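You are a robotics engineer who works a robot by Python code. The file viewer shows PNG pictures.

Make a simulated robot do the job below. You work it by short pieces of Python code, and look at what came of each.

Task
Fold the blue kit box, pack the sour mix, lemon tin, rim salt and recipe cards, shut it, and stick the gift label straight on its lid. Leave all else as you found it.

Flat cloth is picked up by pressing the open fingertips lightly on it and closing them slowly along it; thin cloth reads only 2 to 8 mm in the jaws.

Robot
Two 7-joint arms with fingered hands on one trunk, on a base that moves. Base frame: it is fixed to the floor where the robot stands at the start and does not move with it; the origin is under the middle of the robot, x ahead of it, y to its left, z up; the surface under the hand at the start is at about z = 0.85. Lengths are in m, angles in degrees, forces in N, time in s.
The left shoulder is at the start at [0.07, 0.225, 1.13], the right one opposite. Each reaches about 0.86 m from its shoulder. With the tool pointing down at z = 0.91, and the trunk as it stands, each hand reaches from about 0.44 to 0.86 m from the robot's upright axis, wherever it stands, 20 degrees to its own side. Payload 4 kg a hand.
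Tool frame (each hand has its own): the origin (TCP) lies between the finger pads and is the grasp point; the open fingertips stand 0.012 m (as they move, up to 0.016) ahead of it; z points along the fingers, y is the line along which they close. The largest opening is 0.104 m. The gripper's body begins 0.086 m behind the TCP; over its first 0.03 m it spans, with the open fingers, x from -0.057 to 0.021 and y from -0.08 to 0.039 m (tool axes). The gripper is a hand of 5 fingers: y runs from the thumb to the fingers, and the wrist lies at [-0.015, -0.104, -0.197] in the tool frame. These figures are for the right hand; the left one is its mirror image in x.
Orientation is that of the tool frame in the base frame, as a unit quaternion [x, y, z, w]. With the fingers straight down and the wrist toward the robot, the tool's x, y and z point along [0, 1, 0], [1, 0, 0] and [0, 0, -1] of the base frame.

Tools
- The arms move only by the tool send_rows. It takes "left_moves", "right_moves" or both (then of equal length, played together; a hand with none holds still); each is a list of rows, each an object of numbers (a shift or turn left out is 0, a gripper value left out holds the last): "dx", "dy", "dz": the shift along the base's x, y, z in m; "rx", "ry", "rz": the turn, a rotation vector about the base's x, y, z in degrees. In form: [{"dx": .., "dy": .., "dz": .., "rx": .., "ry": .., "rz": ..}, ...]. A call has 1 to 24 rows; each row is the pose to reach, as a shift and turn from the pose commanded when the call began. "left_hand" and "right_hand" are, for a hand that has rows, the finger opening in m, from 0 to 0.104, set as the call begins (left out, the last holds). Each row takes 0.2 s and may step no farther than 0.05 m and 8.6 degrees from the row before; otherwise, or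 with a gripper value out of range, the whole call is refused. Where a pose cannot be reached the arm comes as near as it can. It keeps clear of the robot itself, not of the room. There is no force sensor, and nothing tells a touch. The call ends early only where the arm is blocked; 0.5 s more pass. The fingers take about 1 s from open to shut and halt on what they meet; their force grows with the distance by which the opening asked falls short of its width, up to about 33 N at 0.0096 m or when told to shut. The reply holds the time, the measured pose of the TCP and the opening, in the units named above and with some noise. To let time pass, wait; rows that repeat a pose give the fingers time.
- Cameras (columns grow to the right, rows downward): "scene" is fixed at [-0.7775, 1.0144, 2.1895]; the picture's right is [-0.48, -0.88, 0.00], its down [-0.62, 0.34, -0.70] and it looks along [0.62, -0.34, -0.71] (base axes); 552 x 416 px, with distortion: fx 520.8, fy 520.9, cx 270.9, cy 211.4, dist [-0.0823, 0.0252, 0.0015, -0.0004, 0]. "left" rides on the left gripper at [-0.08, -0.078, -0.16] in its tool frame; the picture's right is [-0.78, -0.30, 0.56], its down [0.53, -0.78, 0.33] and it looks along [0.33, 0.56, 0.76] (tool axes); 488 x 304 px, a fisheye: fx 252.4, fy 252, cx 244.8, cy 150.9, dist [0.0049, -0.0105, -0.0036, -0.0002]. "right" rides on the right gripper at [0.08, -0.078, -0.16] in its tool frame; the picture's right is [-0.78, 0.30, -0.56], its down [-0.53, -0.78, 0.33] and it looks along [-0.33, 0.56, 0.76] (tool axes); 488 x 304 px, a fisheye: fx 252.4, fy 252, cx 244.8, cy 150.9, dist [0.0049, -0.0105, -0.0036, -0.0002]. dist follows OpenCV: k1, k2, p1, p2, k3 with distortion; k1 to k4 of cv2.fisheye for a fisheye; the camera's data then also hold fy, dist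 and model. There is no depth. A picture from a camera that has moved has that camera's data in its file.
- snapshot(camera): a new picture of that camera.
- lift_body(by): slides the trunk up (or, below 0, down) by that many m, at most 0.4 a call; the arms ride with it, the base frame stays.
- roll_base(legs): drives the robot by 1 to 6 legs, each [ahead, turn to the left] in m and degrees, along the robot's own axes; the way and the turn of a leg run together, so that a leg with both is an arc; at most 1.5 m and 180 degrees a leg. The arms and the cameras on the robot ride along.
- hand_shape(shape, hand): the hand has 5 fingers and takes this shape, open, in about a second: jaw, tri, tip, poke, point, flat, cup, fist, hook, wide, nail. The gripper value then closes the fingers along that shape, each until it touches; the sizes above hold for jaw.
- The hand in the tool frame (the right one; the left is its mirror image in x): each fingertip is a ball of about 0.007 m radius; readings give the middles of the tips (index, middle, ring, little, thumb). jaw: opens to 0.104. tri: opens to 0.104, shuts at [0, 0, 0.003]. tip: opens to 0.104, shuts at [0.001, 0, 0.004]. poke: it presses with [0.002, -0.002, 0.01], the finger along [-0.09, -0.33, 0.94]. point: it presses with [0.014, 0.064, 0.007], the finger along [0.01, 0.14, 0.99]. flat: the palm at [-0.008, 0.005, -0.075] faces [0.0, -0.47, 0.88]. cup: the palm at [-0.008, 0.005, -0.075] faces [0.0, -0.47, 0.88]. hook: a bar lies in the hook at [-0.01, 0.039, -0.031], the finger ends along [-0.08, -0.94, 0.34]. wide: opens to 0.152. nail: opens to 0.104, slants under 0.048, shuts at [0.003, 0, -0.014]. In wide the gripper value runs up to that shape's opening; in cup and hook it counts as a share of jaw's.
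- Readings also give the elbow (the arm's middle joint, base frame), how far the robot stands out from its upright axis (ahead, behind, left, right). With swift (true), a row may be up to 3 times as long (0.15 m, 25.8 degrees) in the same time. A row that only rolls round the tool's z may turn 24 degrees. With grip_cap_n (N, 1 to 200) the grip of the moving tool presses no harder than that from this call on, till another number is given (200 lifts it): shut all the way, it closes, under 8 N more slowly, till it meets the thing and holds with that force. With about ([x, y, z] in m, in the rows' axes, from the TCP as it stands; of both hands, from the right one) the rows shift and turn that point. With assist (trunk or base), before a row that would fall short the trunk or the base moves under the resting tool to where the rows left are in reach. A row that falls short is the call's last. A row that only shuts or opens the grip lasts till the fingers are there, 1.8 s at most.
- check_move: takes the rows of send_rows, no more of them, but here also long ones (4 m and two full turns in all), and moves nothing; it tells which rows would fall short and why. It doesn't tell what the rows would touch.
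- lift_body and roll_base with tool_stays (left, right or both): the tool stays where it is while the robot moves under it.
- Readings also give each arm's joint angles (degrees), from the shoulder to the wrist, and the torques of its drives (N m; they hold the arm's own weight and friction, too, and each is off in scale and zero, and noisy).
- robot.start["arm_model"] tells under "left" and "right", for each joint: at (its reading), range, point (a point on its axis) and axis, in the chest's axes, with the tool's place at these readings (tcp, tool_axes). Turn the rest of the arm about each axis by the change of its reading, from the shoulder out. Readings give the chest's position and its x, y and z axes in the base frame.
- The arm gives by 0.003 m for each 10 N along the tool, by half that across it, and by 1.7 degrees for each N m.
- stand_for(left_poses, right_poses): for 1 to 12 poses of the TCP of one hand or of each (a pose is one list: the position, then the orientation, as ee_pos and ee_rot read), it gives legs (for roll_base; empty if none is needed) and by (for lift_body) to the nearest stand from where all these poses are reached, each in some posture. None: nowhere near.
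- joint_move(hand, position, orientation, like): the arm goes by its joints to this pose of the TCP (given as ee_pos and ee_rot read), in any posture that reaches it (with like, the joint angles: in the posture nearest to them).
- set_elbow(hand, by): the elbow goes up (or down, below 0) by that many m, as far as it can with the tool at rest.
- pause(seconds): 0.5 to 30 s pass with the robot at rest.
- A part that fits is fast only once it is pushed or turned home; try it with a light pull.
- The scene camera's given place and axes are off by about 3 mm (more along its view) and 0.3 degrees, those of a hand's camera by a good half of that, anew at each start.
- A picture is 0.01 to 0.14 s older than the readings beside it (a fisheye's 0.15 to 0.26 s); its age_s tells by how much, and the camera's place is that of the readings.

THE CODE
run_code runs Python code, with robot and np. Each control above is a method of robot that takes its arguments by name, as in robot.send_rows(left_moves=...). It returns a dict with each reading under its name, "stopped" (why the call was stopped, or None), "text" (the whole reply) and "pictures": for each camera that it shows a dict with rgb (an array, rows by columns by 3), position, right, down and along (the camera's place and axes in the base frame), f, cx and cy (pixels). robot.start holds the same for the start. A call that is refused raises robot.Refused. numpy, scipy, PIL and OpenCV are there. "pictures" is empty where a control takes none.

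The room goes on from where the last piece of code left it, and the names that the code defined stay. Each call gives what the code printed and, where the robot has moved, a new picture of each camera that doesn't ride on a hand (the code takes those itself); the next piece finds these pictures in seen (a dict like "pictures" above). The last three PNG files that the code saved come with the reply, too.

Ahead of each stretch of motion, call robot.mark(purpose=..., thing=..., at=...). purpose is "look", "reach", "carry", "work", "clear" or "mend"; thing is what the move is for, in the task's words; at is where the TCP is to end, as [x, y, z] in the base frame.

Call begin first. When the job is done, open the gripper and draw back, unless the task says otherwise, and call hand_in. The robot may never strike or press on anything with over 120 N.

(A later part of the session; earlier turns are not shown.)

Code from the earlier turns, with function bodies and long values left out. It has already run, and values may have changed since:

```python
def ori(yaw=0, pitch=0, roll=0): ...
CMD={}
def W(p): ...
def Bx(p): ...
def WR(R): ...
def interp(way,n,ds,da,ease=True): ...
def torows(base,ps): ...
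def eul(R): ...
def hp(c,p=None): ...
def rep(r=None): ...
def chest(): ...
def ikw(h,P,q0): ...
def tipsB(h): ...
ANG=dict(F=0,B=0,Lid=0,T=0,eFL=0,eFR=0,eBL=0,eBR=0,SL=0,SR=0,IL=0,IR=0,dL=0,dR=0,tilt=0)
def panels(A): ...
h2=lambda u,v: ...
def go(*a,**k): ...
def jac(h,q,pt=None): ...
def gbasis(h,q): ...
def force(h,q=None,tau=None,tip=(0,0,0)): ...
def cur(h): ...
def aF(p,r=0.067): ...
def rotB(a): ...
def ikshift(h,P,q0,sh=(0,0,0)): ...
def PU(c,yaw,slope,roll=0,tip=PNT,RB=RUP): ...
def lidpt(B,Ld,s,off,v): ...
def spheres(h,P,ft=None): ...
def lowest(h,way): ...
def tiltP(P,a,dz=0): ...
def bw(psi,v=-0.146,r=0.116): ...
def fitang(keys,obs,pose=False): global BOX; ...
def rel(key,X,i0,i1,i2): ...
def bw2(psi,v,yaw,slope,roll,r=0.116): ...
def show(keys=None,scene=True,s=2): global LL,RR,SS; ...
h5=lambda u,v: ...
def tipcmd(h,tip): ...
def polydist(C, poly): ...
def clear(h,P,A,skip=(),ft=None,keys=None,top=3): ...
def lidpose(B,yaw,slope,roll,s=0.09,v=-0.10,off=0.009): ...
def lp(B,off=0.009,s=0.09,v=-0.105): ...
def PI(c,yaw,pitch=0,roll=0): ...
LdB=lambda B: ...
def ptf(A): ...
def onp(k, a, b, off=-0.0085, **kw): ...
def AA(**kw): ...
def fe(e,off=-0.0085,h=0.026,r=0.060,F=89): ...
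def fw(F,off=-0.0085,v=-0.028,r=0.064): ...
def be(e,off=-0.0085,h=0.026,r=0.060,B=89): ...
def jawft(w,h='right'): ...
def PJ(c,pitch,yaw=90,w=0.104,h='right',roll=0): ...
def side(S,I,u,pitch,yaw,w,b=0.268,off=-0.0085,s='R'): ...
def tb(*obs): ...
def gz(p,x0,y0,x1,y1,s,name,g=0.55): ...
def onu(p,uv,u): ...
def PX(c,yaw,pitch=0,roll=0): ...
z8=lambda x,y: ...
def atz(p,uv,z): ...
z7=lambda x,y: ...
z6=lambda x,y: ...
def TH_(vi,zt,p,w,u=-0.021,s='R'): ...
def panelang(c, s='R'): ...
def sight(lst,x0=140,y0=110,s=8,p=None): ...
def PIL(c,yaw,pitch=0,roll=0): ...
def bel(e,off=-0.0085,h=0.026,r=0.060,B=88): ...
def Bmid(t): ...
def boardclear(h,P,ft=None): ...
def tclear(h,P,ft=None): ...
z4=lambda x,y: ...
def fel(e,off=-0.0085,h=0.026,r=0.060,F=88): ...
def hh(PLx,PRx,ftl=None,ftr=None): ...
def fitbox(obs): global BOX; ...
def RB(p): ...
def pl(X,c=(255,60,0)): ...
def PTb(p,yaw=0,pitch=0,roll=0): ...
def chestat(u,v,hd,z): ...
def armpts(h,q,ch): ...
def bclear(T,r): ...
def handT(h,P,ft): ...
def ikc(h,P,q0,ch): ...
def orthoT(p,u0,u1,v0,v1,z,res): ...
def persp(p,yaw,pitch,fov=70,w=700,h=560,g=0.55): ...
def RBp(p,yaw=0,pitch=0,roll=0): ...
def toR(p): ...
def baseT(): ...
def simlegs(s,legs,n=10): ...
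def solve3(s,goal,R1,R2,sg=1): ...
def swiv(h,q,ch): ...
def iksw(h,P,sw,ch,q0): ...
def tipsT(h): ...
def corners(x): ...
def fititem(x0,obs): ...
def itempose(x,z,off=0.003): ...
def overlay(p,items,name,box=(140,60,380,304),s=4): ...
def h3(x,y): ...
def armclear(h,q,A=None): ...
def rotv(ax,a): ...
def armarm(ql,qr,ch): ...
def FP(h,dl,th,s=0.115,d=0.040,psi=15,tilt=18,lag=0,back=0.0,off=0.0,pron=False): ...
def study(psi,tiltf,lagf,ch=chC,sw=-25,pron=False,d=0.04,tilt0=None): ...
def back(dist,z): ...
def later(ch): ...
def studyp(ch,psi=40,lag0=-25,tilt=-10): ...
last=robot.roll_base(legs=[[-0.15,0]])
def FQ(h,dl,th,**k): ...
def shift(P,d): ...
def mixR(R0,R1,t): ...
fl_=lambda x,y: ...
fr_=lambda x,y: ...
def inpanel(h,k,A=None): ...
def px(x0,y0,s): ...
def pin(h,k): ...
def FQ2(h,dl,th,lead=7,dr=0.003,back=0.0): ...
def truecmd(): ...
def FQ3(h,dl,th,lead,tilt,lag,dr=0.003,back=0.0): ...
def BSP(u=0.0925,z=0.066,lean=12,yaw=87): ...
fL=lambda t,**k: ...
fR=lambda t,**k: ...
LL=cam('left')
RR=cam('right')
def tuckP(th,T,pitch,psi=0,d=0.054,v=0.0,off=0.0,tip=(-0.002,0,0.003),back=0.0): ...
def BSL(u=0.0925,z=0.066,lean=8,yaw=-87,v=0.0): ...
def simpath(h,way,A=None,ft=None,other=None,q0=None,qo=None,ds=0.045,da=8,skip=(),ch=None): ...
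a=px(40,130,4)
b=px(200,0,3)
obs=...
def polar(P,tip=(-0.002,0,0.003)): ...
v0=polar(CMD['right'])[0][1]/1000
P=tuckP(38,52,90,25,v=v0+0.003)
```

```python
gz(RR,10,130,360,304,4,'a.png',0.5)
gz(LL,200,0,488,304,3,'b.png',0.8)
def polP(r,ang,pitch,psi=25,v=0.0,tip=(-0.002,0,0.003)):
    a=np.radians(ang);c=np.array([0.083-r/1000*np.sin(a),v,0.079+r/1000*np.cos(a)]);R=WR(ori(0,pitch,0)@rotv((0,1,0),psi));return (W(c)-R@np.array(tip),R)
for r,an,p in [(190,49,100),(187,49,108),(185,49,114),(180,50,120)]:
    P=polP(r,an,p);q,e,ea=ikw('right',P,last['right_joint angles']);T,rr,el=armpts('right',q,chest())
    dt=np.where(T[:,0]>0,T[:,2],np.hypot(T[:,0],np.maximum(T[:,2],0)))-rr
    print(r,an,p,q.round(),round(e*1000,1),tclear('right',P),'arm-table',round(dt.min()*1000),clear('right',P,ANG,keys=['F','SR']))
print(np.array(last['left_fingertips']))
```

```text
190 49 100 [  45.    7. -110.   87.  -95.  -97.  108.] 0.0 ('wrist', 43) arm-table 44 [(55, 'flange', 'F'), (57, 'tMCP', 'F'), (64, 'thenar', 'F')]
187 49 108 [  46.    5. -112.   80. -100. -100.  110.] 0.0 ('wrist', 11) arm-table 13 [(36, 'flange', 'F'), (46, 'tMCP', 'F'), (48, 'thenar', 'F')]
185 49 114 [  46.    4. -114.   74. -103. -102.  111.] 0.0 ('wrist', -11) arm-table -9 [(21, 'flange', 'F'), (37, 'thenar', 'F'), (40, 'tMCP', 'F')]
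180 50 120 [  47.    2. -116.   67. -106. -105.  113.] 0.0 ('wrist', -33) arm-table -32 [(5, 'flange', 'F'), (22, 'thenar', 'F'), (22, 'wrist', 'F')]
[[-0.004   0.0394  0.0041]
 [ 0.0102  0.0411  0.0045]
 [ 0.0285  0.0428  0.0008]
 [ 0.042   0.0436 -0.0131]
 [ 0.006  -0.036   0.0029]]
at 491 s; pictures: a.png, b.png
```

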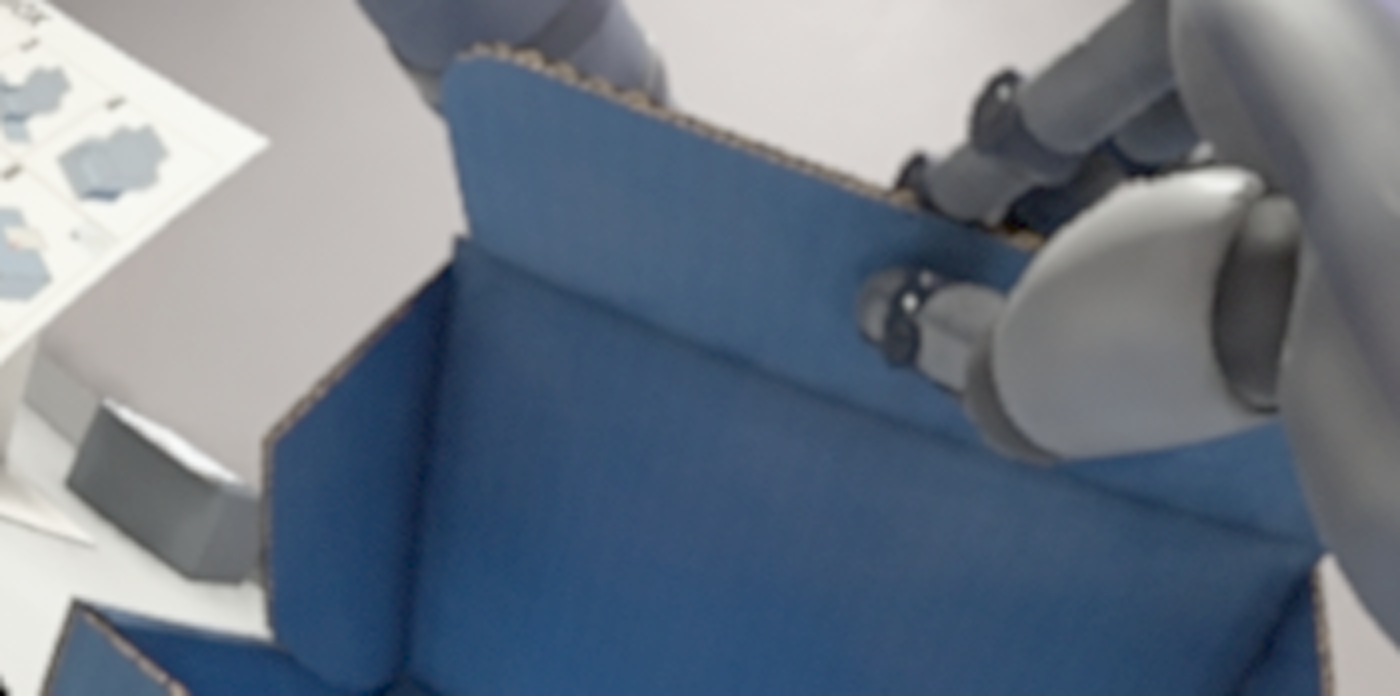

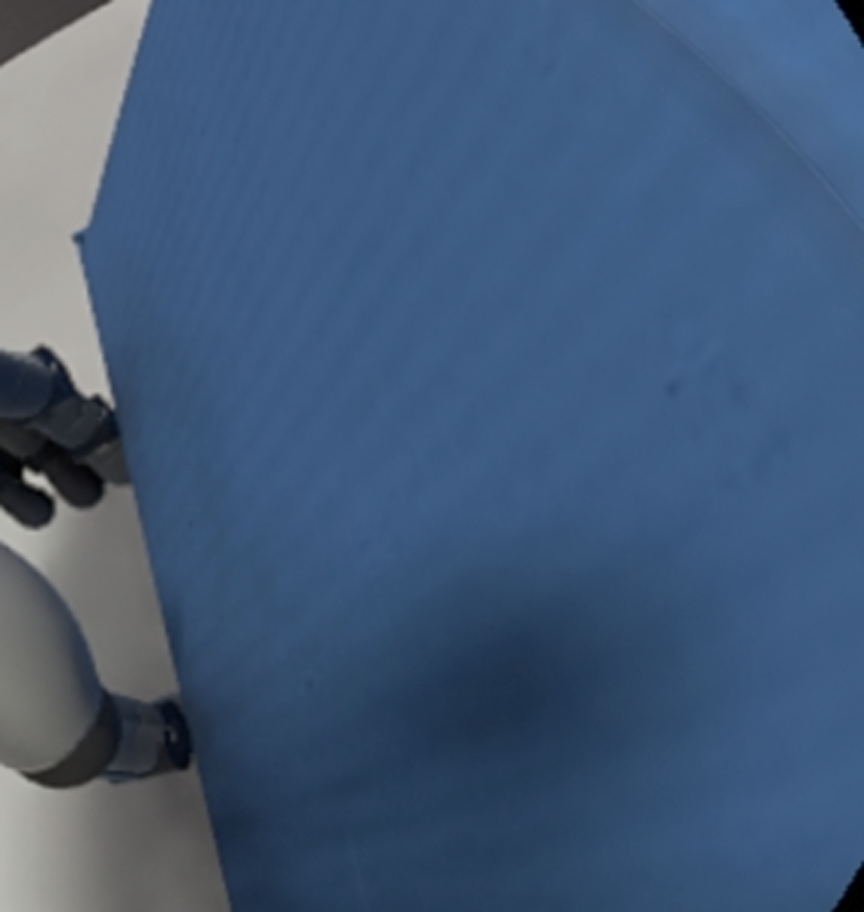

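```python
a=px(10,130,4);b=px(200,0,3)
ANG.update(Lid=44,T=35)
obs=[(RR,a(457,238),'Lid',2),(RR,a(1330,553),'Lid',3),(RR,a(540,58),'T',(4,5)),(RR,a(820,170),'T',(4,5)),(RR,a(80,603),'F',2),(RR,a(180,690),'F',(2,3)),(RR,a(45,690),'SL',(0,1)),(RR,a(268,440),'dL',4),(RR,a(447,120),'T',(1,2)),
(LL,b(153,2),'Lid',(0,3)),(LL,b(92,215),'Lid',(0,3)),(LL,b(76,237),'SR',2),(LL,b(135,480),'B',(2,3)),(LL,b(235,910),'B',(2,3)),(LL,b(650,10),'Lid',(2,3)),(LL,b(860,220),'Lid',(2,3))]
fitang(['Lid','T','B'],obs,pose=True)
print(pin('right','T'),inpanel('right','T'),tipsB('left'),polar(CMD['right']),polar(hp('right')),eul(hp('right')[1]))
show()
```

```text
{'Lid': 44.6, 'T': 32.6, 'B': 87.4} [ 0.9231  1.0689 -1.385 ] res [ 0.3  0.  -1.4 -1.9 -0.9  0.4  1.1  1.1  0.9  0.  -1.7  0.7 -1.1 -0.4  0.3  1.7 -0.   1.7 -0.2 -0.  -0.7]
[array([209.9,   2.9,  -3.2]), array([201.8,   1.7,  -3.6])] [[213.6  10.5  -7.3]
 [204.6  -7.3  -8.3]
 [201.4 -24.   -9.1]
 [205.4 -42.2  -7.2]
 [209.2   5.    3.6]] [[ 89.2 -41.4  68.4]
 [103.3 -41.6  66.1]
 [122.  -41.3  67.4]
 [137.3 -40.6  79.3]
 [ 91.3  34.7  68.6]] (array([-61.1,  -0.1, 211.8]), np.float64(195.9), np.float64(47.3)) (array([-68.9,   1.1, 213.5]), np.float64(202.9), np.float64(48.5)) [26.5 90.  -0.2]
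at 491 s; pictures: L.png, R.png, S.png
```

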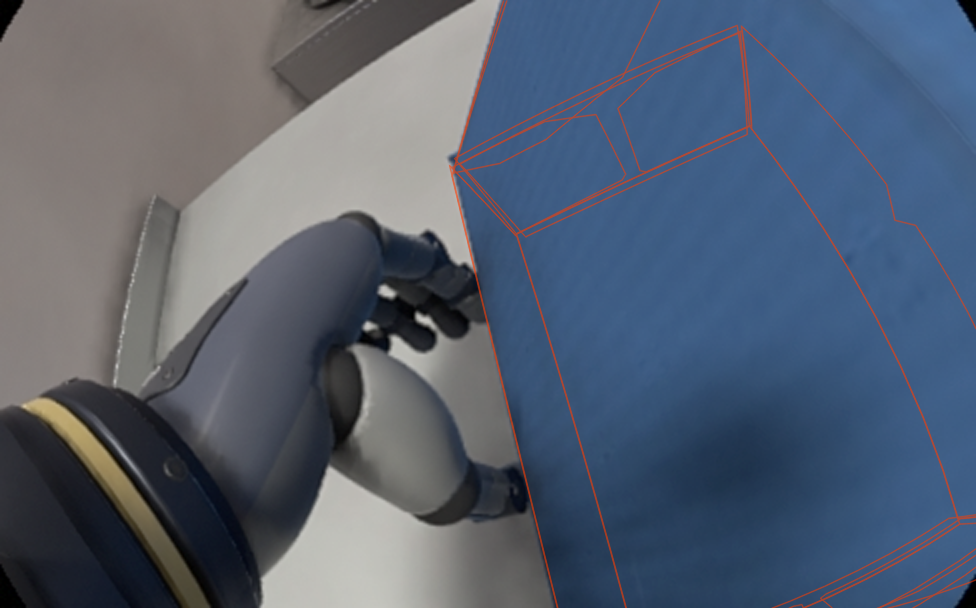

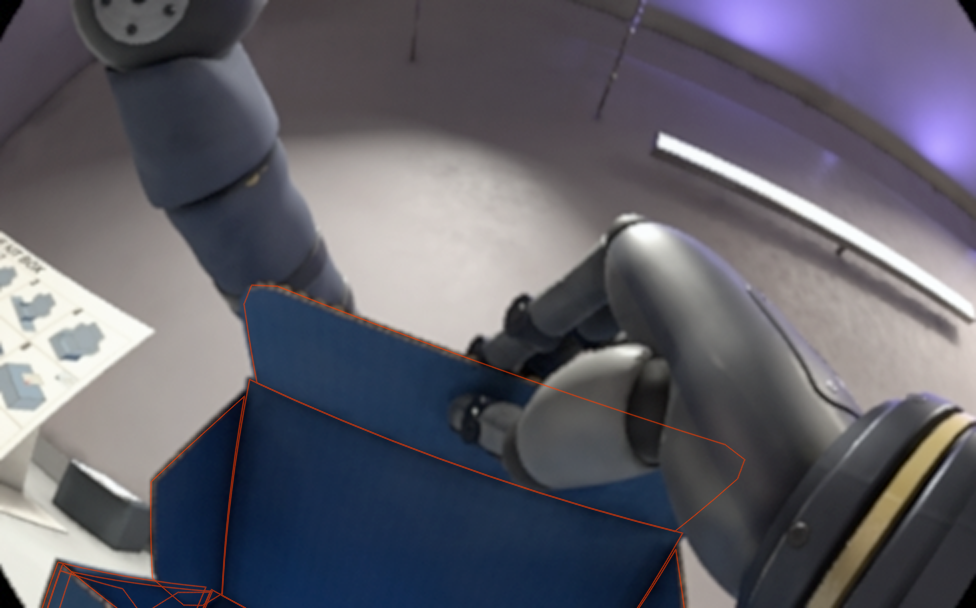

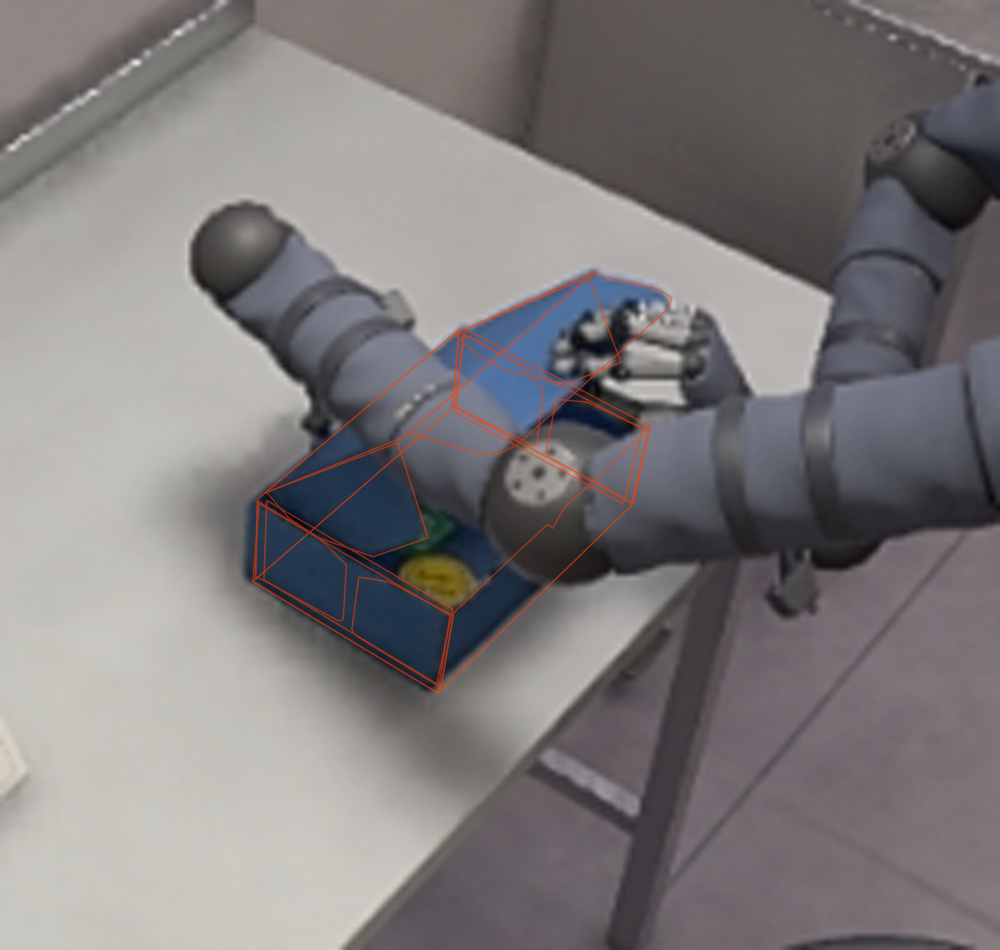

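```python
P=polP(186,48.5,104);print(tclear('right',P))
robot.mark(purpose='work',thing='tuck flap of the lid',at=[float(x) for x in P[0]])
go(right=P,ds=0.008,da=3.5)
ANG.update(Lid=39.5,T=54);show();print(force('right'),force('left'),pin('right','T'),polar(hp('right')))
```

```text
('wrist', 25)
left box [89.4 -1.4 72. ] ypr [-83.9  -0.2  -7.7] err [ 1.5 -2.1  3.4] 0.3deg w 0.0631 jaw q [ 61  18 -60  53 -87  80 112] elb [-180.  184.  292.]
right box [-66.5   1.6 201.9] ypr [ 24.6 102.9  -6. ] err [-6.7  1.1  0.5] 0.4deg w 0.0 jaw q [  41    7 -106   83 -101  -95  108] elb [-149. -373.  183.]
[ 8.2 -1.6 -2.6] [-8.   0.1 -1.1] [array([212.2,   2.9,   2.5]), array([205.4,   1.8,   3.1])] (array([-63. ,   1.1, 202.8]), np.float64(191.4), np.float64(49.7))
at 492 s; pictures: scene, L.png, R.png, S.png
```

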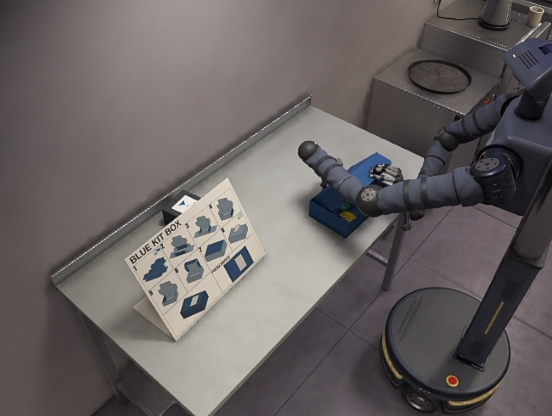

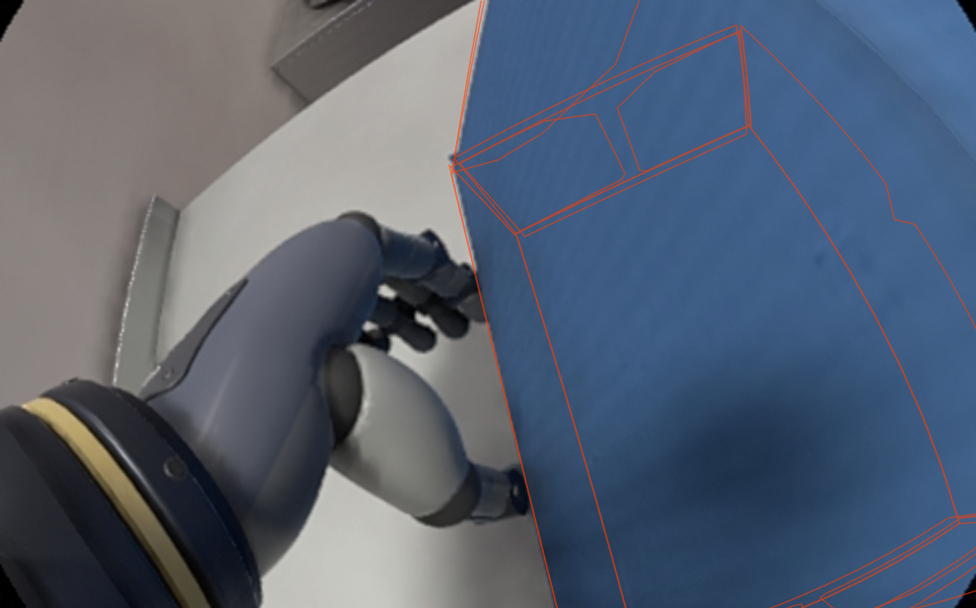

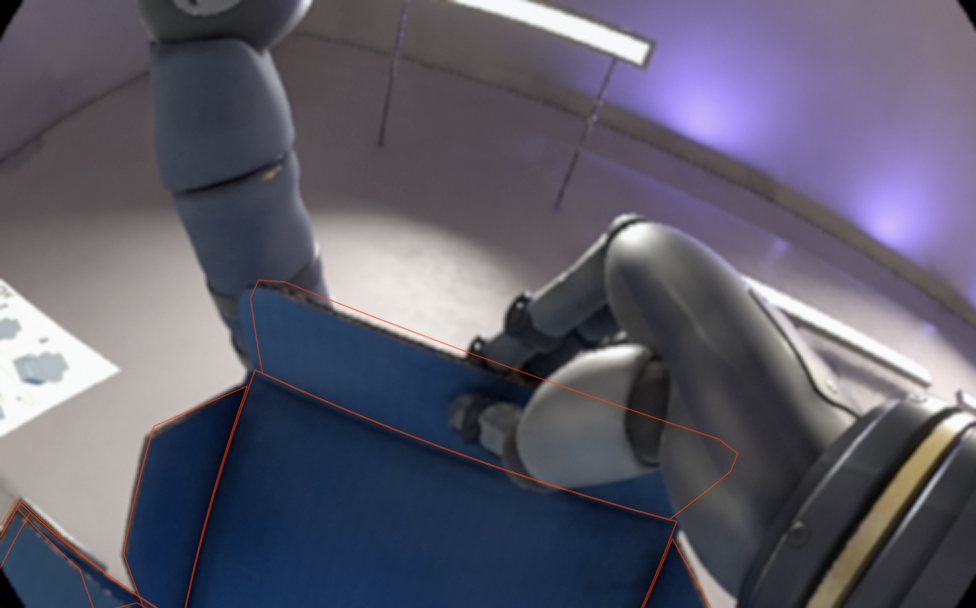

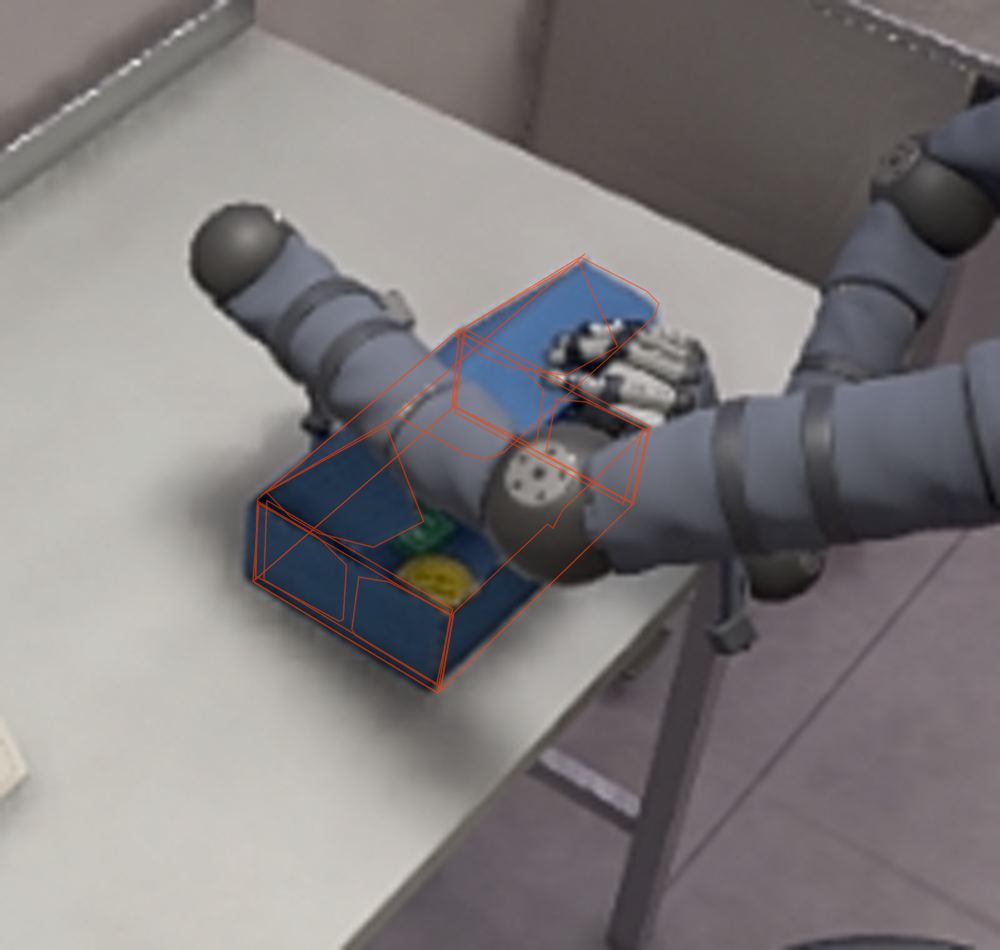

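```python
P=polP(170,53.5,98);print(tclear('right',P),clear('right',P,dict(ANG,Lid=41,T=80),keys=['F','SR']))
robot.mark(purpose='work',thing='tuck flap of the lid',at=[float(x) for x in P[0]])
go(right=P,rw=0.0,ds=0.005,da=3.5,grip_cap_n=6)
ANG.update(Lid=41,T=78);show();print(force('right'),force('left'),pin('right','T'),polar(hp('right')),np.array(last['right_fingertips']))
```

```text
('wrist', 29) [(35, 'tMCP', 'F'), (41, 'flange', 'F'), (44, 'thenar', 'F')]
left box [89.4 -0.1 72.5] ypr [-83.8  -0.3  -7.7] err [ 1.5 -0.8  3.9] 0.4deg w 0.0635 jaw q [ 60  18 -60  53 -87  80 112] elb [-180.  184.  292.]
right box [-64.5   2.6 184.1] ypr [24.7 98.1 -3.9] err [-7.3  2.   4.5] 1.0deg w 0.0 jaw q [  39    6 -106   82  -98  -94  110] elb [-163. -375.  174.]
[ 8.6 -1.1 -6.4] [-7.7 -0.5 -1.5] [array([210.1,   3.8,  -4.4]), array([205.6,   1.8,   2.9])] (array([-60.9,   2. , 184.7]), np.float64(178.6), np.float64(53.7)) [[ 0.0073  0.0037  0.0054]
 [-0.0101  0.0067  0.0052]
 [-0.0291  0.0081  0.0012]
 [-0.0429  0.0069 -0.0119]
 [ 0.0003 -0.0101  0.0034]]
at 494 s; pictures: scene, L.png, R.png, S.png
```

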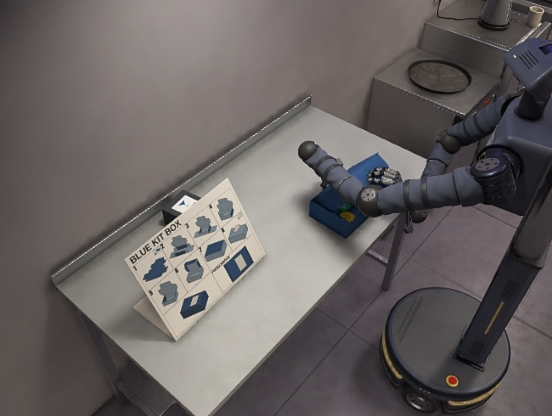

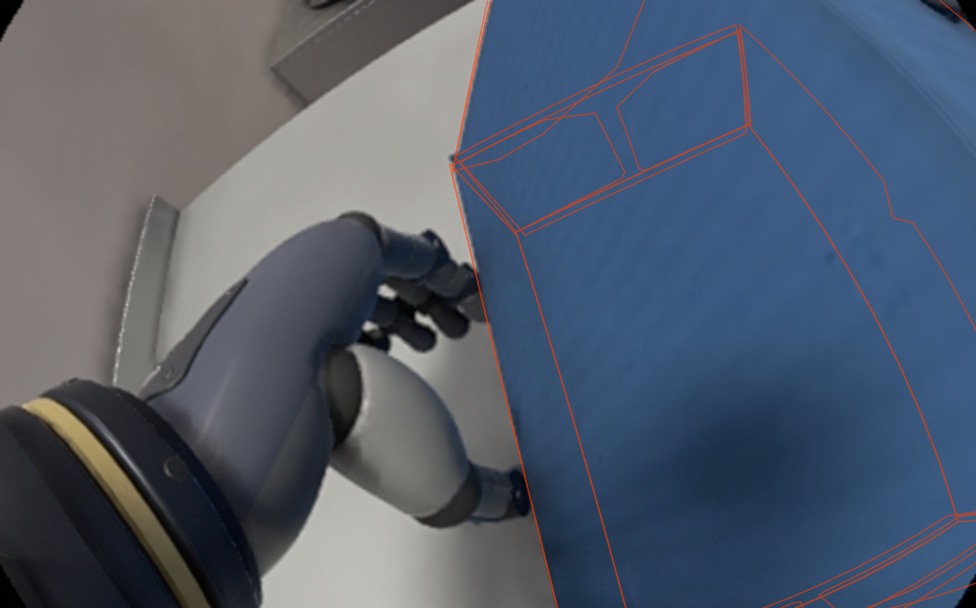

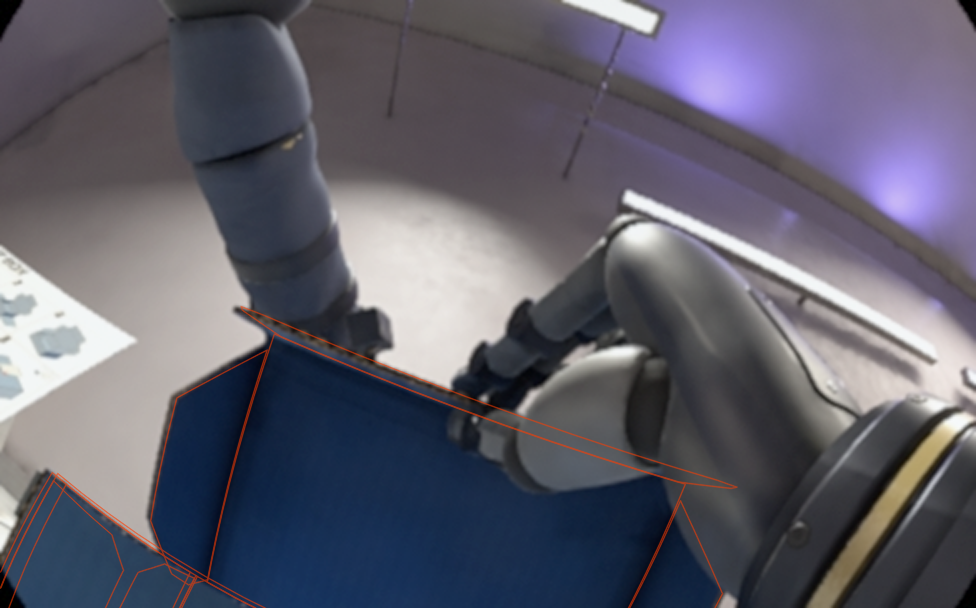

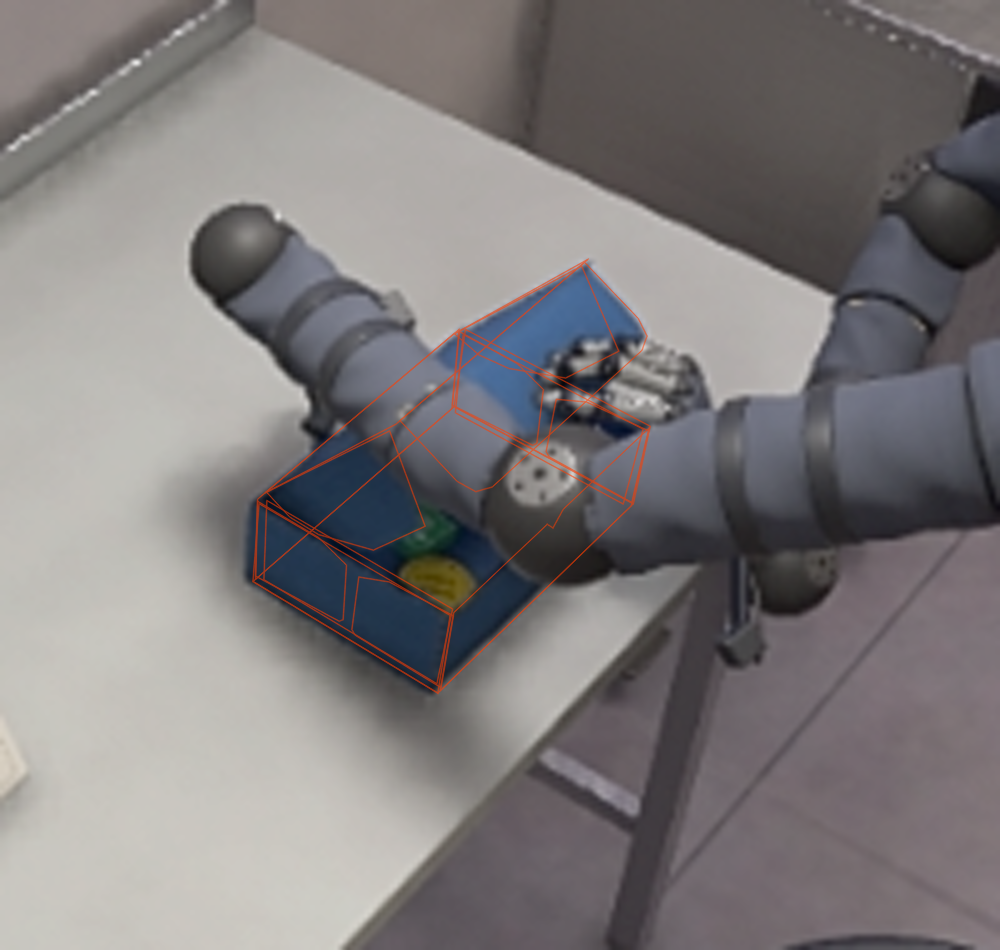

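```python
print(inpanel('right','T'))
def tuckF(th,T,pitch,w=0.04,d=0.044,psi=22,v=-0.016,pre=0.005):
    tip=jawft(w)[1:3].mean(0);c=onp('T',0.318+d,v,-0.0085,Lid=th,T=T);R=WR(ori(0,pitch,0)@rotv((0,1,0),psi))
    a=np.radians(th-2);c=c+pre*np.array([np.sin(a),0,-np.cos(a)])
    return (W(c)-R@tip,R)
def droll(th,T,pitch,d0=0.044,rel0=19): return d0-0.007*np.radians((th-2.5+T-pitch)-rel0)
q=np.array(last['right_joint angles'])
for w in (0.04,0.05):
  for th,T,p in [(41,78,98),(42,82,90),(44,86,82),(48,92,74),(54,100,66),(60,104,60),(66,104,58),(72,102,56)]:
    d=droll(th,T,p);P=tuckF(th,T,p,w,d,pre=0);A=dict(ANG,Lid=th,T=T);q,e,_=ikw('right',P,q)
    tp=onp('T',0.390,0,0,Lid=th,T=T)*1000
    print(w,th,T,p,round(d*1000),q.round().astype(int),round(e*1000),clear('right',P,A,skip=('index','middle','ring'),ft=jawft(w),top=3),tclear('right',P,jawft(w)),tp.round())
```

```text
[[209.9  11.5  -8.2]
 [202.1  -4.4  -8.9]
 [197.5 -23.3  -9. ]
 [203.6 -41.3  -9.7]
 [212.9   4.3   5.3]]
0.04 41 78 98 44 [  36    4 -105   77  -98  -97  111] 0 [(2, 'little', 'T'), (13, 'lPIP', 'T'), (24, 'tMCP', 'F')] ('wrist', 27) [-79.   0. 171.]
0.04 42 82 90 42 [  35    5 -104   83  -93  -94  109] 0 [(3, 'little', 'T'), (19, 'lPIP', 'T'), (26, 'thumb', 'T')] ('wrist', 54) [-78.   0. 164.]
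0.04 44 86 82 41 [  33    6 -102   89  -87  -92  106] 0 [(4, 'little', 'T'), (19, 'thumb', 'T'), (26, 'lPIP', 'T')] ('wrist', 80) [-78.   0. 154.]
0.04 48 92 74 39 [  32    6 -100   93  -82  -91  105] 0 [(5, 'little', 'T'), (12, 'thumb', 'T'), (28, 'thumb', 'F')] ('flange', 93) [-77.   0. 137.]
0.04 54 100 66 36 [ 30   7 -99  96 -76 -90 104] 0 [(6, 'little', 'T'), (13, 'thumb', 'T'), (17, 'thumb', 'F')] ('tMCP', 94) [-74.   0. 115.]
0.04 60 104 60 34 [ 28   7 -97  98 -72 -90 103] 0 [(6, 'little', 'T'), (14, 'thumb', 'F'), (20, 'thumb', 'T')] ('thumb', 82) [-72.   0.  96.]
0.04 66 104 58 33 [ 27   6 -98  97 -71 -89 105] 0 [(5, 'little', 'T'), (17, 'thumb', 'F'), (24, 'little', 'Lid')] ('thumb', 68) [-73.   0.  80.]
0.04 72 102 56 32 [ 26   6 -98  96 -70 -89 106] 0 [(5, 'little', 'T'), (19, 'little', 'F'), (23, 'little', 'Lid')] ('thumb', 54) [-75.   0.  63.]
0.05 41 78 98 44 [  37    3 -107   76  -97  -98  111] 0 [(1, 'little', 'T'), (9, 'lPIP', 'T'), (20, 'tMCP', 'F')] ('wrist', 24) [-79.   0. 171.]
0.05 42 82 90 42 [  36    5 -105   82  -92  -96  109] 0 [(3, 'little', 'T'), (15, 'lPIP', 'T'), (30, 'tMCP', 'F')] ('wrist', 51) [-78.   0. 164.]
0.05 44 86 82 41 [  34    5 -104   88  -86  -94  107] 0 [(4, 'little', 'T'), (23, 'lPIP', 'T'), (29, 'thumb', 'F')] ('wrist', 78) [-78.   0. 154.]
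0.05 48 92 74 39 [  33    6 -102   92  -81  -93  106] 0 [(6, 'little', 'T'), (19, 'thumb', 'F'), (22, 'thumb', 'T')] ('flange', 89) [-77.   0. 137.]
0.05 54 100 66 36 [  31    6 -101   95  -75  -92  105] 0 [(6, 'little', 'T'), (12, 'thumb', 'F'), (22, 'thumb', 'T')] ('thumb', 85) [-74.   0. 115.]
0.05 60 104 60 34 [ 29   6 -99  97 -71 -91 104] 0 [(6, 'little', 'T'), (16, 'thumb', 'F'), (26, 'little', 'Lid')] ('thumb', 74) [-72.   0.  96.]
0.05 66 104 58 33 [ 28   6 -99  96 -70 -91 106] 0 [(6, 'little', 'T'), (22, 'thumb', 'F'), (25, 'little', 'Lid')] ('thumb', 60) [-73.   0.  80.]
0.05 72 102 56 32 [  27    6 -100   95  -69  -91  107] 0 [(6, 'little', 'T'), (19, 'little', 'F'), (23, 'little', 'Lid')] ('thumb', 46) [-75.   0.  63.]
at 494 s; pictures: none, as the robot has not moved
```

```python
def TF(th,T,p,pre=0.007,w=0.04,d0=0.041): return tuckF(th,T,p,w,droll(th,T,p,d0),psi=23,v=-0.015,pre=pre)
Wy=[TF(41,79,96),TF(42,83,89),TF(44,87,82),TF(48,93,74)]
print([(Bx(p[0])*1000).round(1) for p in [CMD['right']]+Wy])
pl=[Wy[0]]+interp(Wy,None or 8,0.01,3.5,ease=False)
robot.mark(purpose='work',thing='tuck flap of the lid',at=[float(x) for x in Wy[-1][0]])
last=robot.send_rows(right_moves=torows(CMD['right'],pl),right_hand=0.04,grip_cap_n=200);CMD['right']=pl[-1]
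print(last['stopped'],'reach' in last['text']);rep()
ANG.update(Lid=48,T=92);show();print(force('right'),force('left'),inpanel('right','T'))
```

```text
[array([-57.2,   0.5, 179.6]), array([-56.1,   1.9, 158.4]), array([-59.2,   1.9, 155. ]), array([-63.6,   1.9, 150.1]), array([-69.9,   1.9, 140.8])]
None False
left box [89.8  1.  71.8] ypr [-83.9  -0.3  -7.7] err [1.9 0.3 3.3] 0.3deg w 0.0644 jaw q [ 60  18 -60  53 -87  80 112] elb [-178.  187.  291.]
right box [-74.2   1.7 142.1] ypr [21.9 75.5  5.8] err [-4.3 -0.1  1.3] 0.6deg w 0.0392 jaw q [  31    7 -100   92  -83  -90  106] elb [-200. -382.  154.]
[ 6.1  0.6 -3. ] [-5.  -1.1 -1.6] [[201.5   8.9 -12. ]
 [200.5  -6.2  -4.6]
 [194.4 -23.   -5.5]
 [196.5 -41.4 -10.5]
 [249.3   2.6  14.4]]
at 496 s; pictures: scene, L.png, R.png, S.png
```

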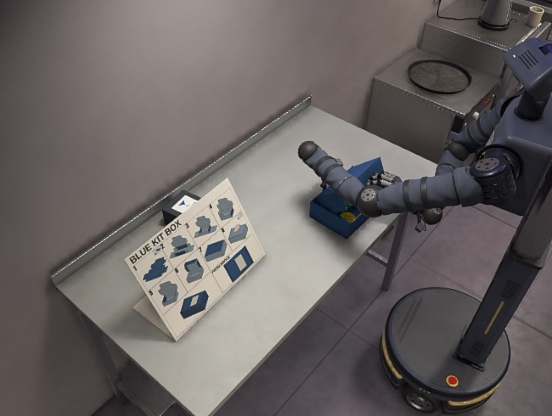

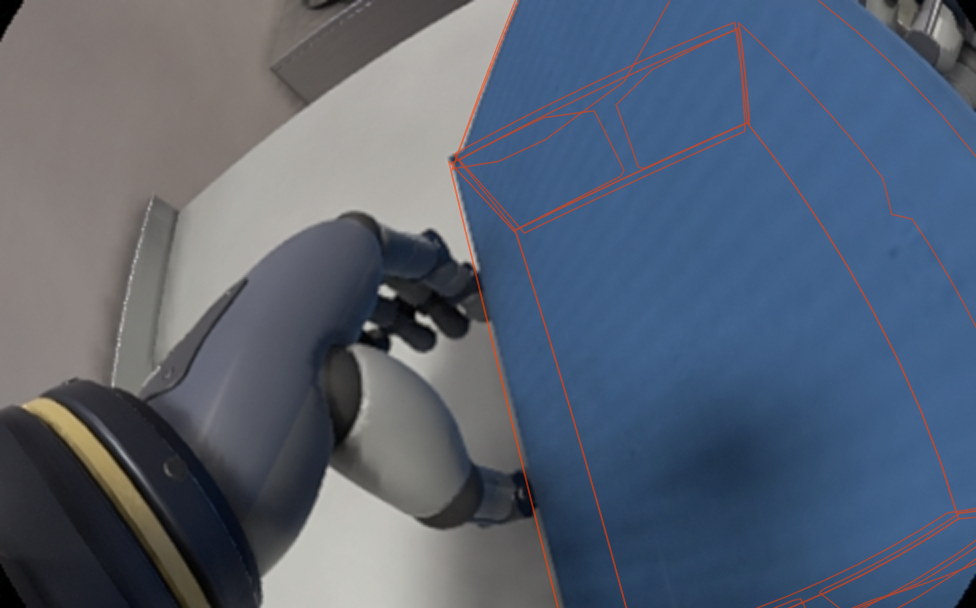

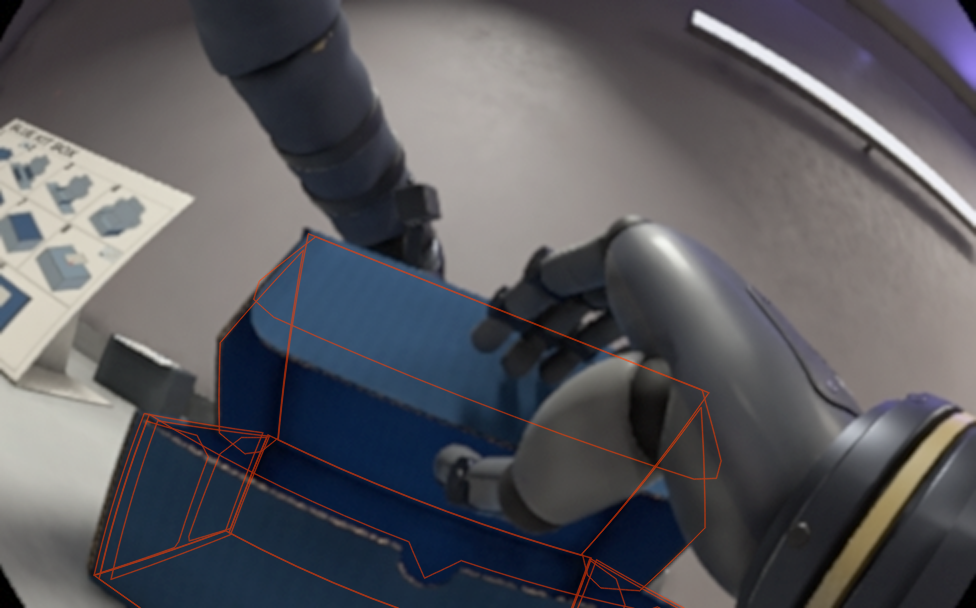

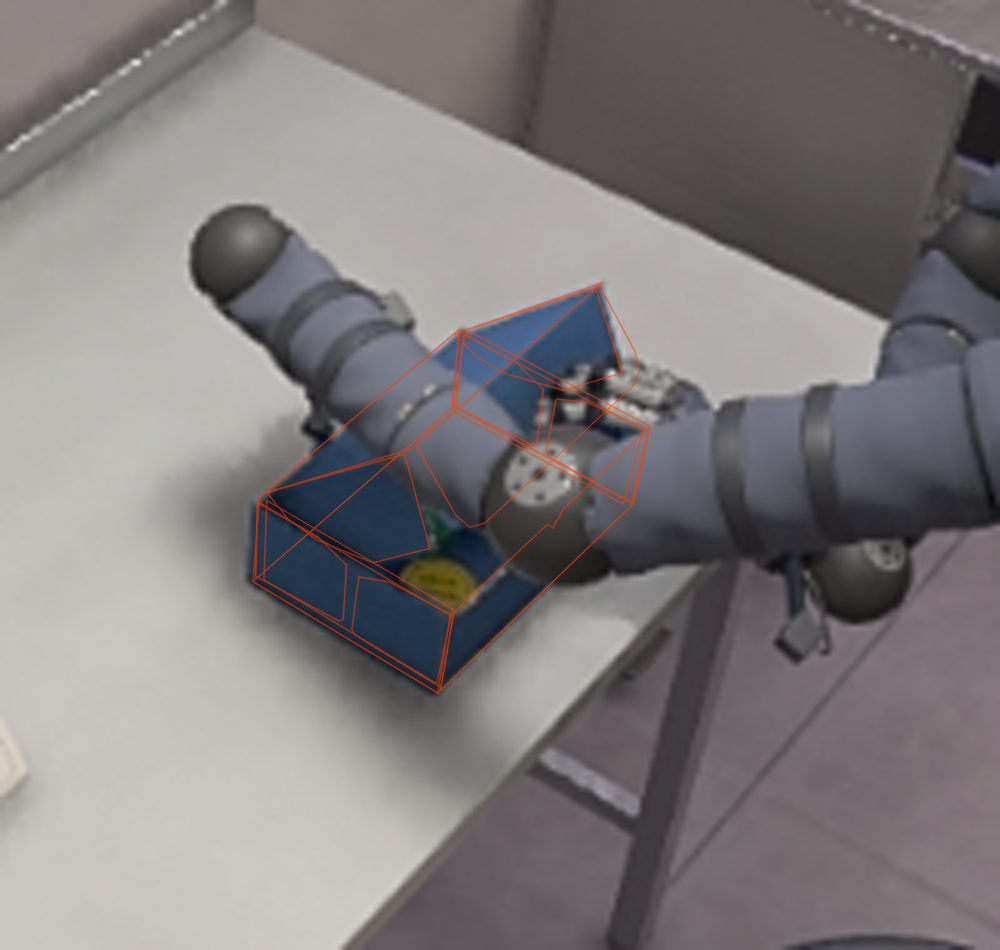

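```python
gz(RR,30,100,370,304,4,'a.png',0.5)
gz(LL,200,0,488,304,3,'b.png',0.8)
```

```text
at 496 s; pictures: a.png, b.png
```

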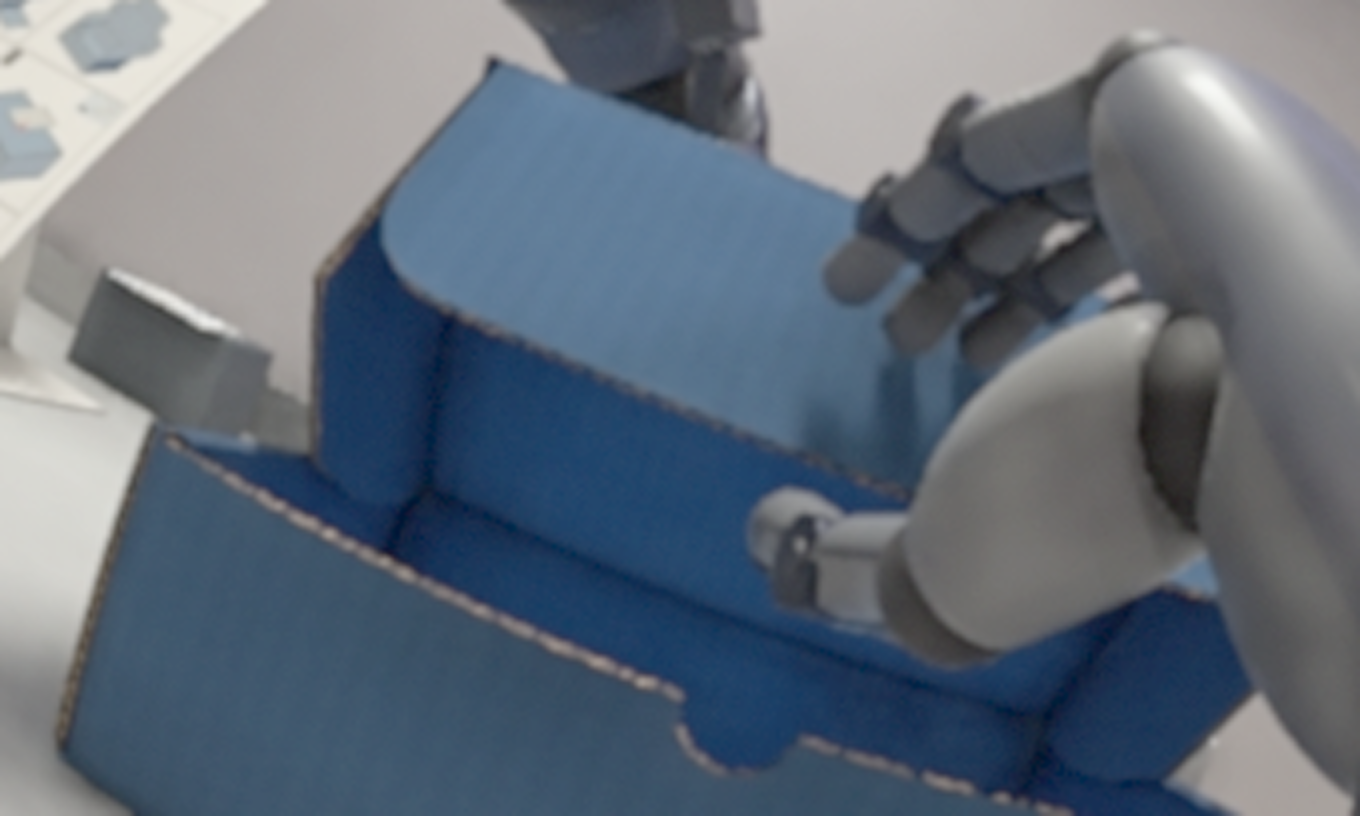

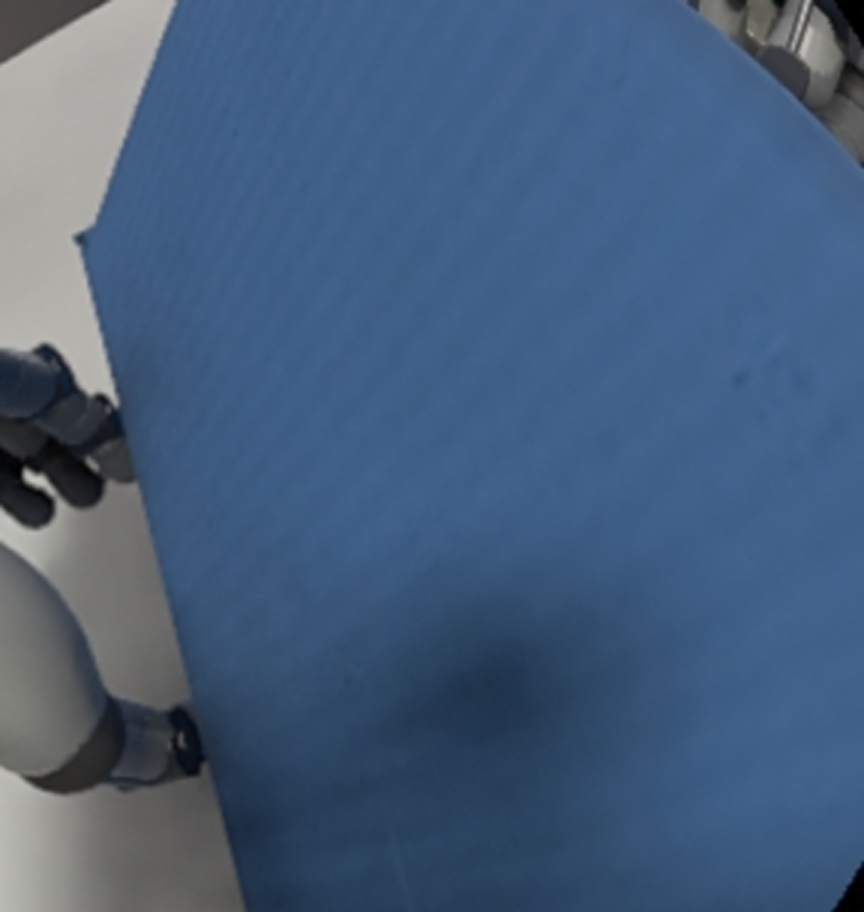

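```python
a=px(30,100,4);b=px(200,0,3)
ANG.update(Lid=48,T=102)
obs=[(RR,a(493,63),'Lid',2),(RR,a(850,202),'Lid',(2,3)),(RR,a(500,335),'T',(4,5)),(RR,a(880,487),'T',(4,5)),(RR,a(1190,595),'T',(4,5)),(RR,a(168,436),'F',2),(RR,a(660,686),'F',(2,3)),(RR,a(1060,810),'F',(5,6)),(RR,a(62,745),'base',1),(RR,a(322,280),'dL',4),(RR,a(430,492),'Lid',1),(RR,a(1040,715),'Lid',0),
(LL,b(178,2),'Lid',(0,3)),(LL,b(97,220),'Lid',(0,3)),(LL,b(78,238),'SR',2),(LL,b(141,480),'B',(2,3)),(LL,b(248,910),'B',(2,3)),(LL,b(690,10),'Lid',(2,3)),(LL,b(860,175),'Lid',(2,3))]
fitang(['Lid','T','B'],obs,pose=True)
print(inpanel('right','T'),tipsB('left'))
tp=onp('T',0.390,0,0)*1000;hg=onp('Lid',0.159,0,0)*1000;fw=onp('F',-0.160,0,0)*1000;print(tp,hg,fw,np.linalg.norm(tp-hg),np.linalg.norm(fw-hg))
show()
```

```text
{'Lid': 46.5, 'T': 108.7, 'B': 88.6} [-1.3455 -0.1868  0.2641] res [ 0.2 -0.8  0.   0.3 -0.5  0.2  1.4 -2.2  3.8  3.2  0.2  1.6 -1.7 -0.4  0.2 -3.7  0.4 -1.3  0.4  0.6  1.3 -2.3  0.2 -0.9  0.9 -0.1]
[[195.9   8.9 -21. ]
 [197.1  -6.2 -13.7]
 [191.  -23.  -12.9]
 [191.7 -41.4 -18.4]
 [249.2   2.7  -9.3]] [[ 89.9 -39.6  69. ]
 [104.7 -39.6  65.8]
 [123.4 -39.4  67. ]
 [138.6 -38.7  79. ]
 [ 90.9  39.4  68.6]]
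[-61.3136   0.     126.4078] [83.1008  0.     78.7768] [-82.0252   0.      79.7957] 152.0665807057894 165.12914357037178
at 496 s; pictures: L.png, R.png, S.png
```

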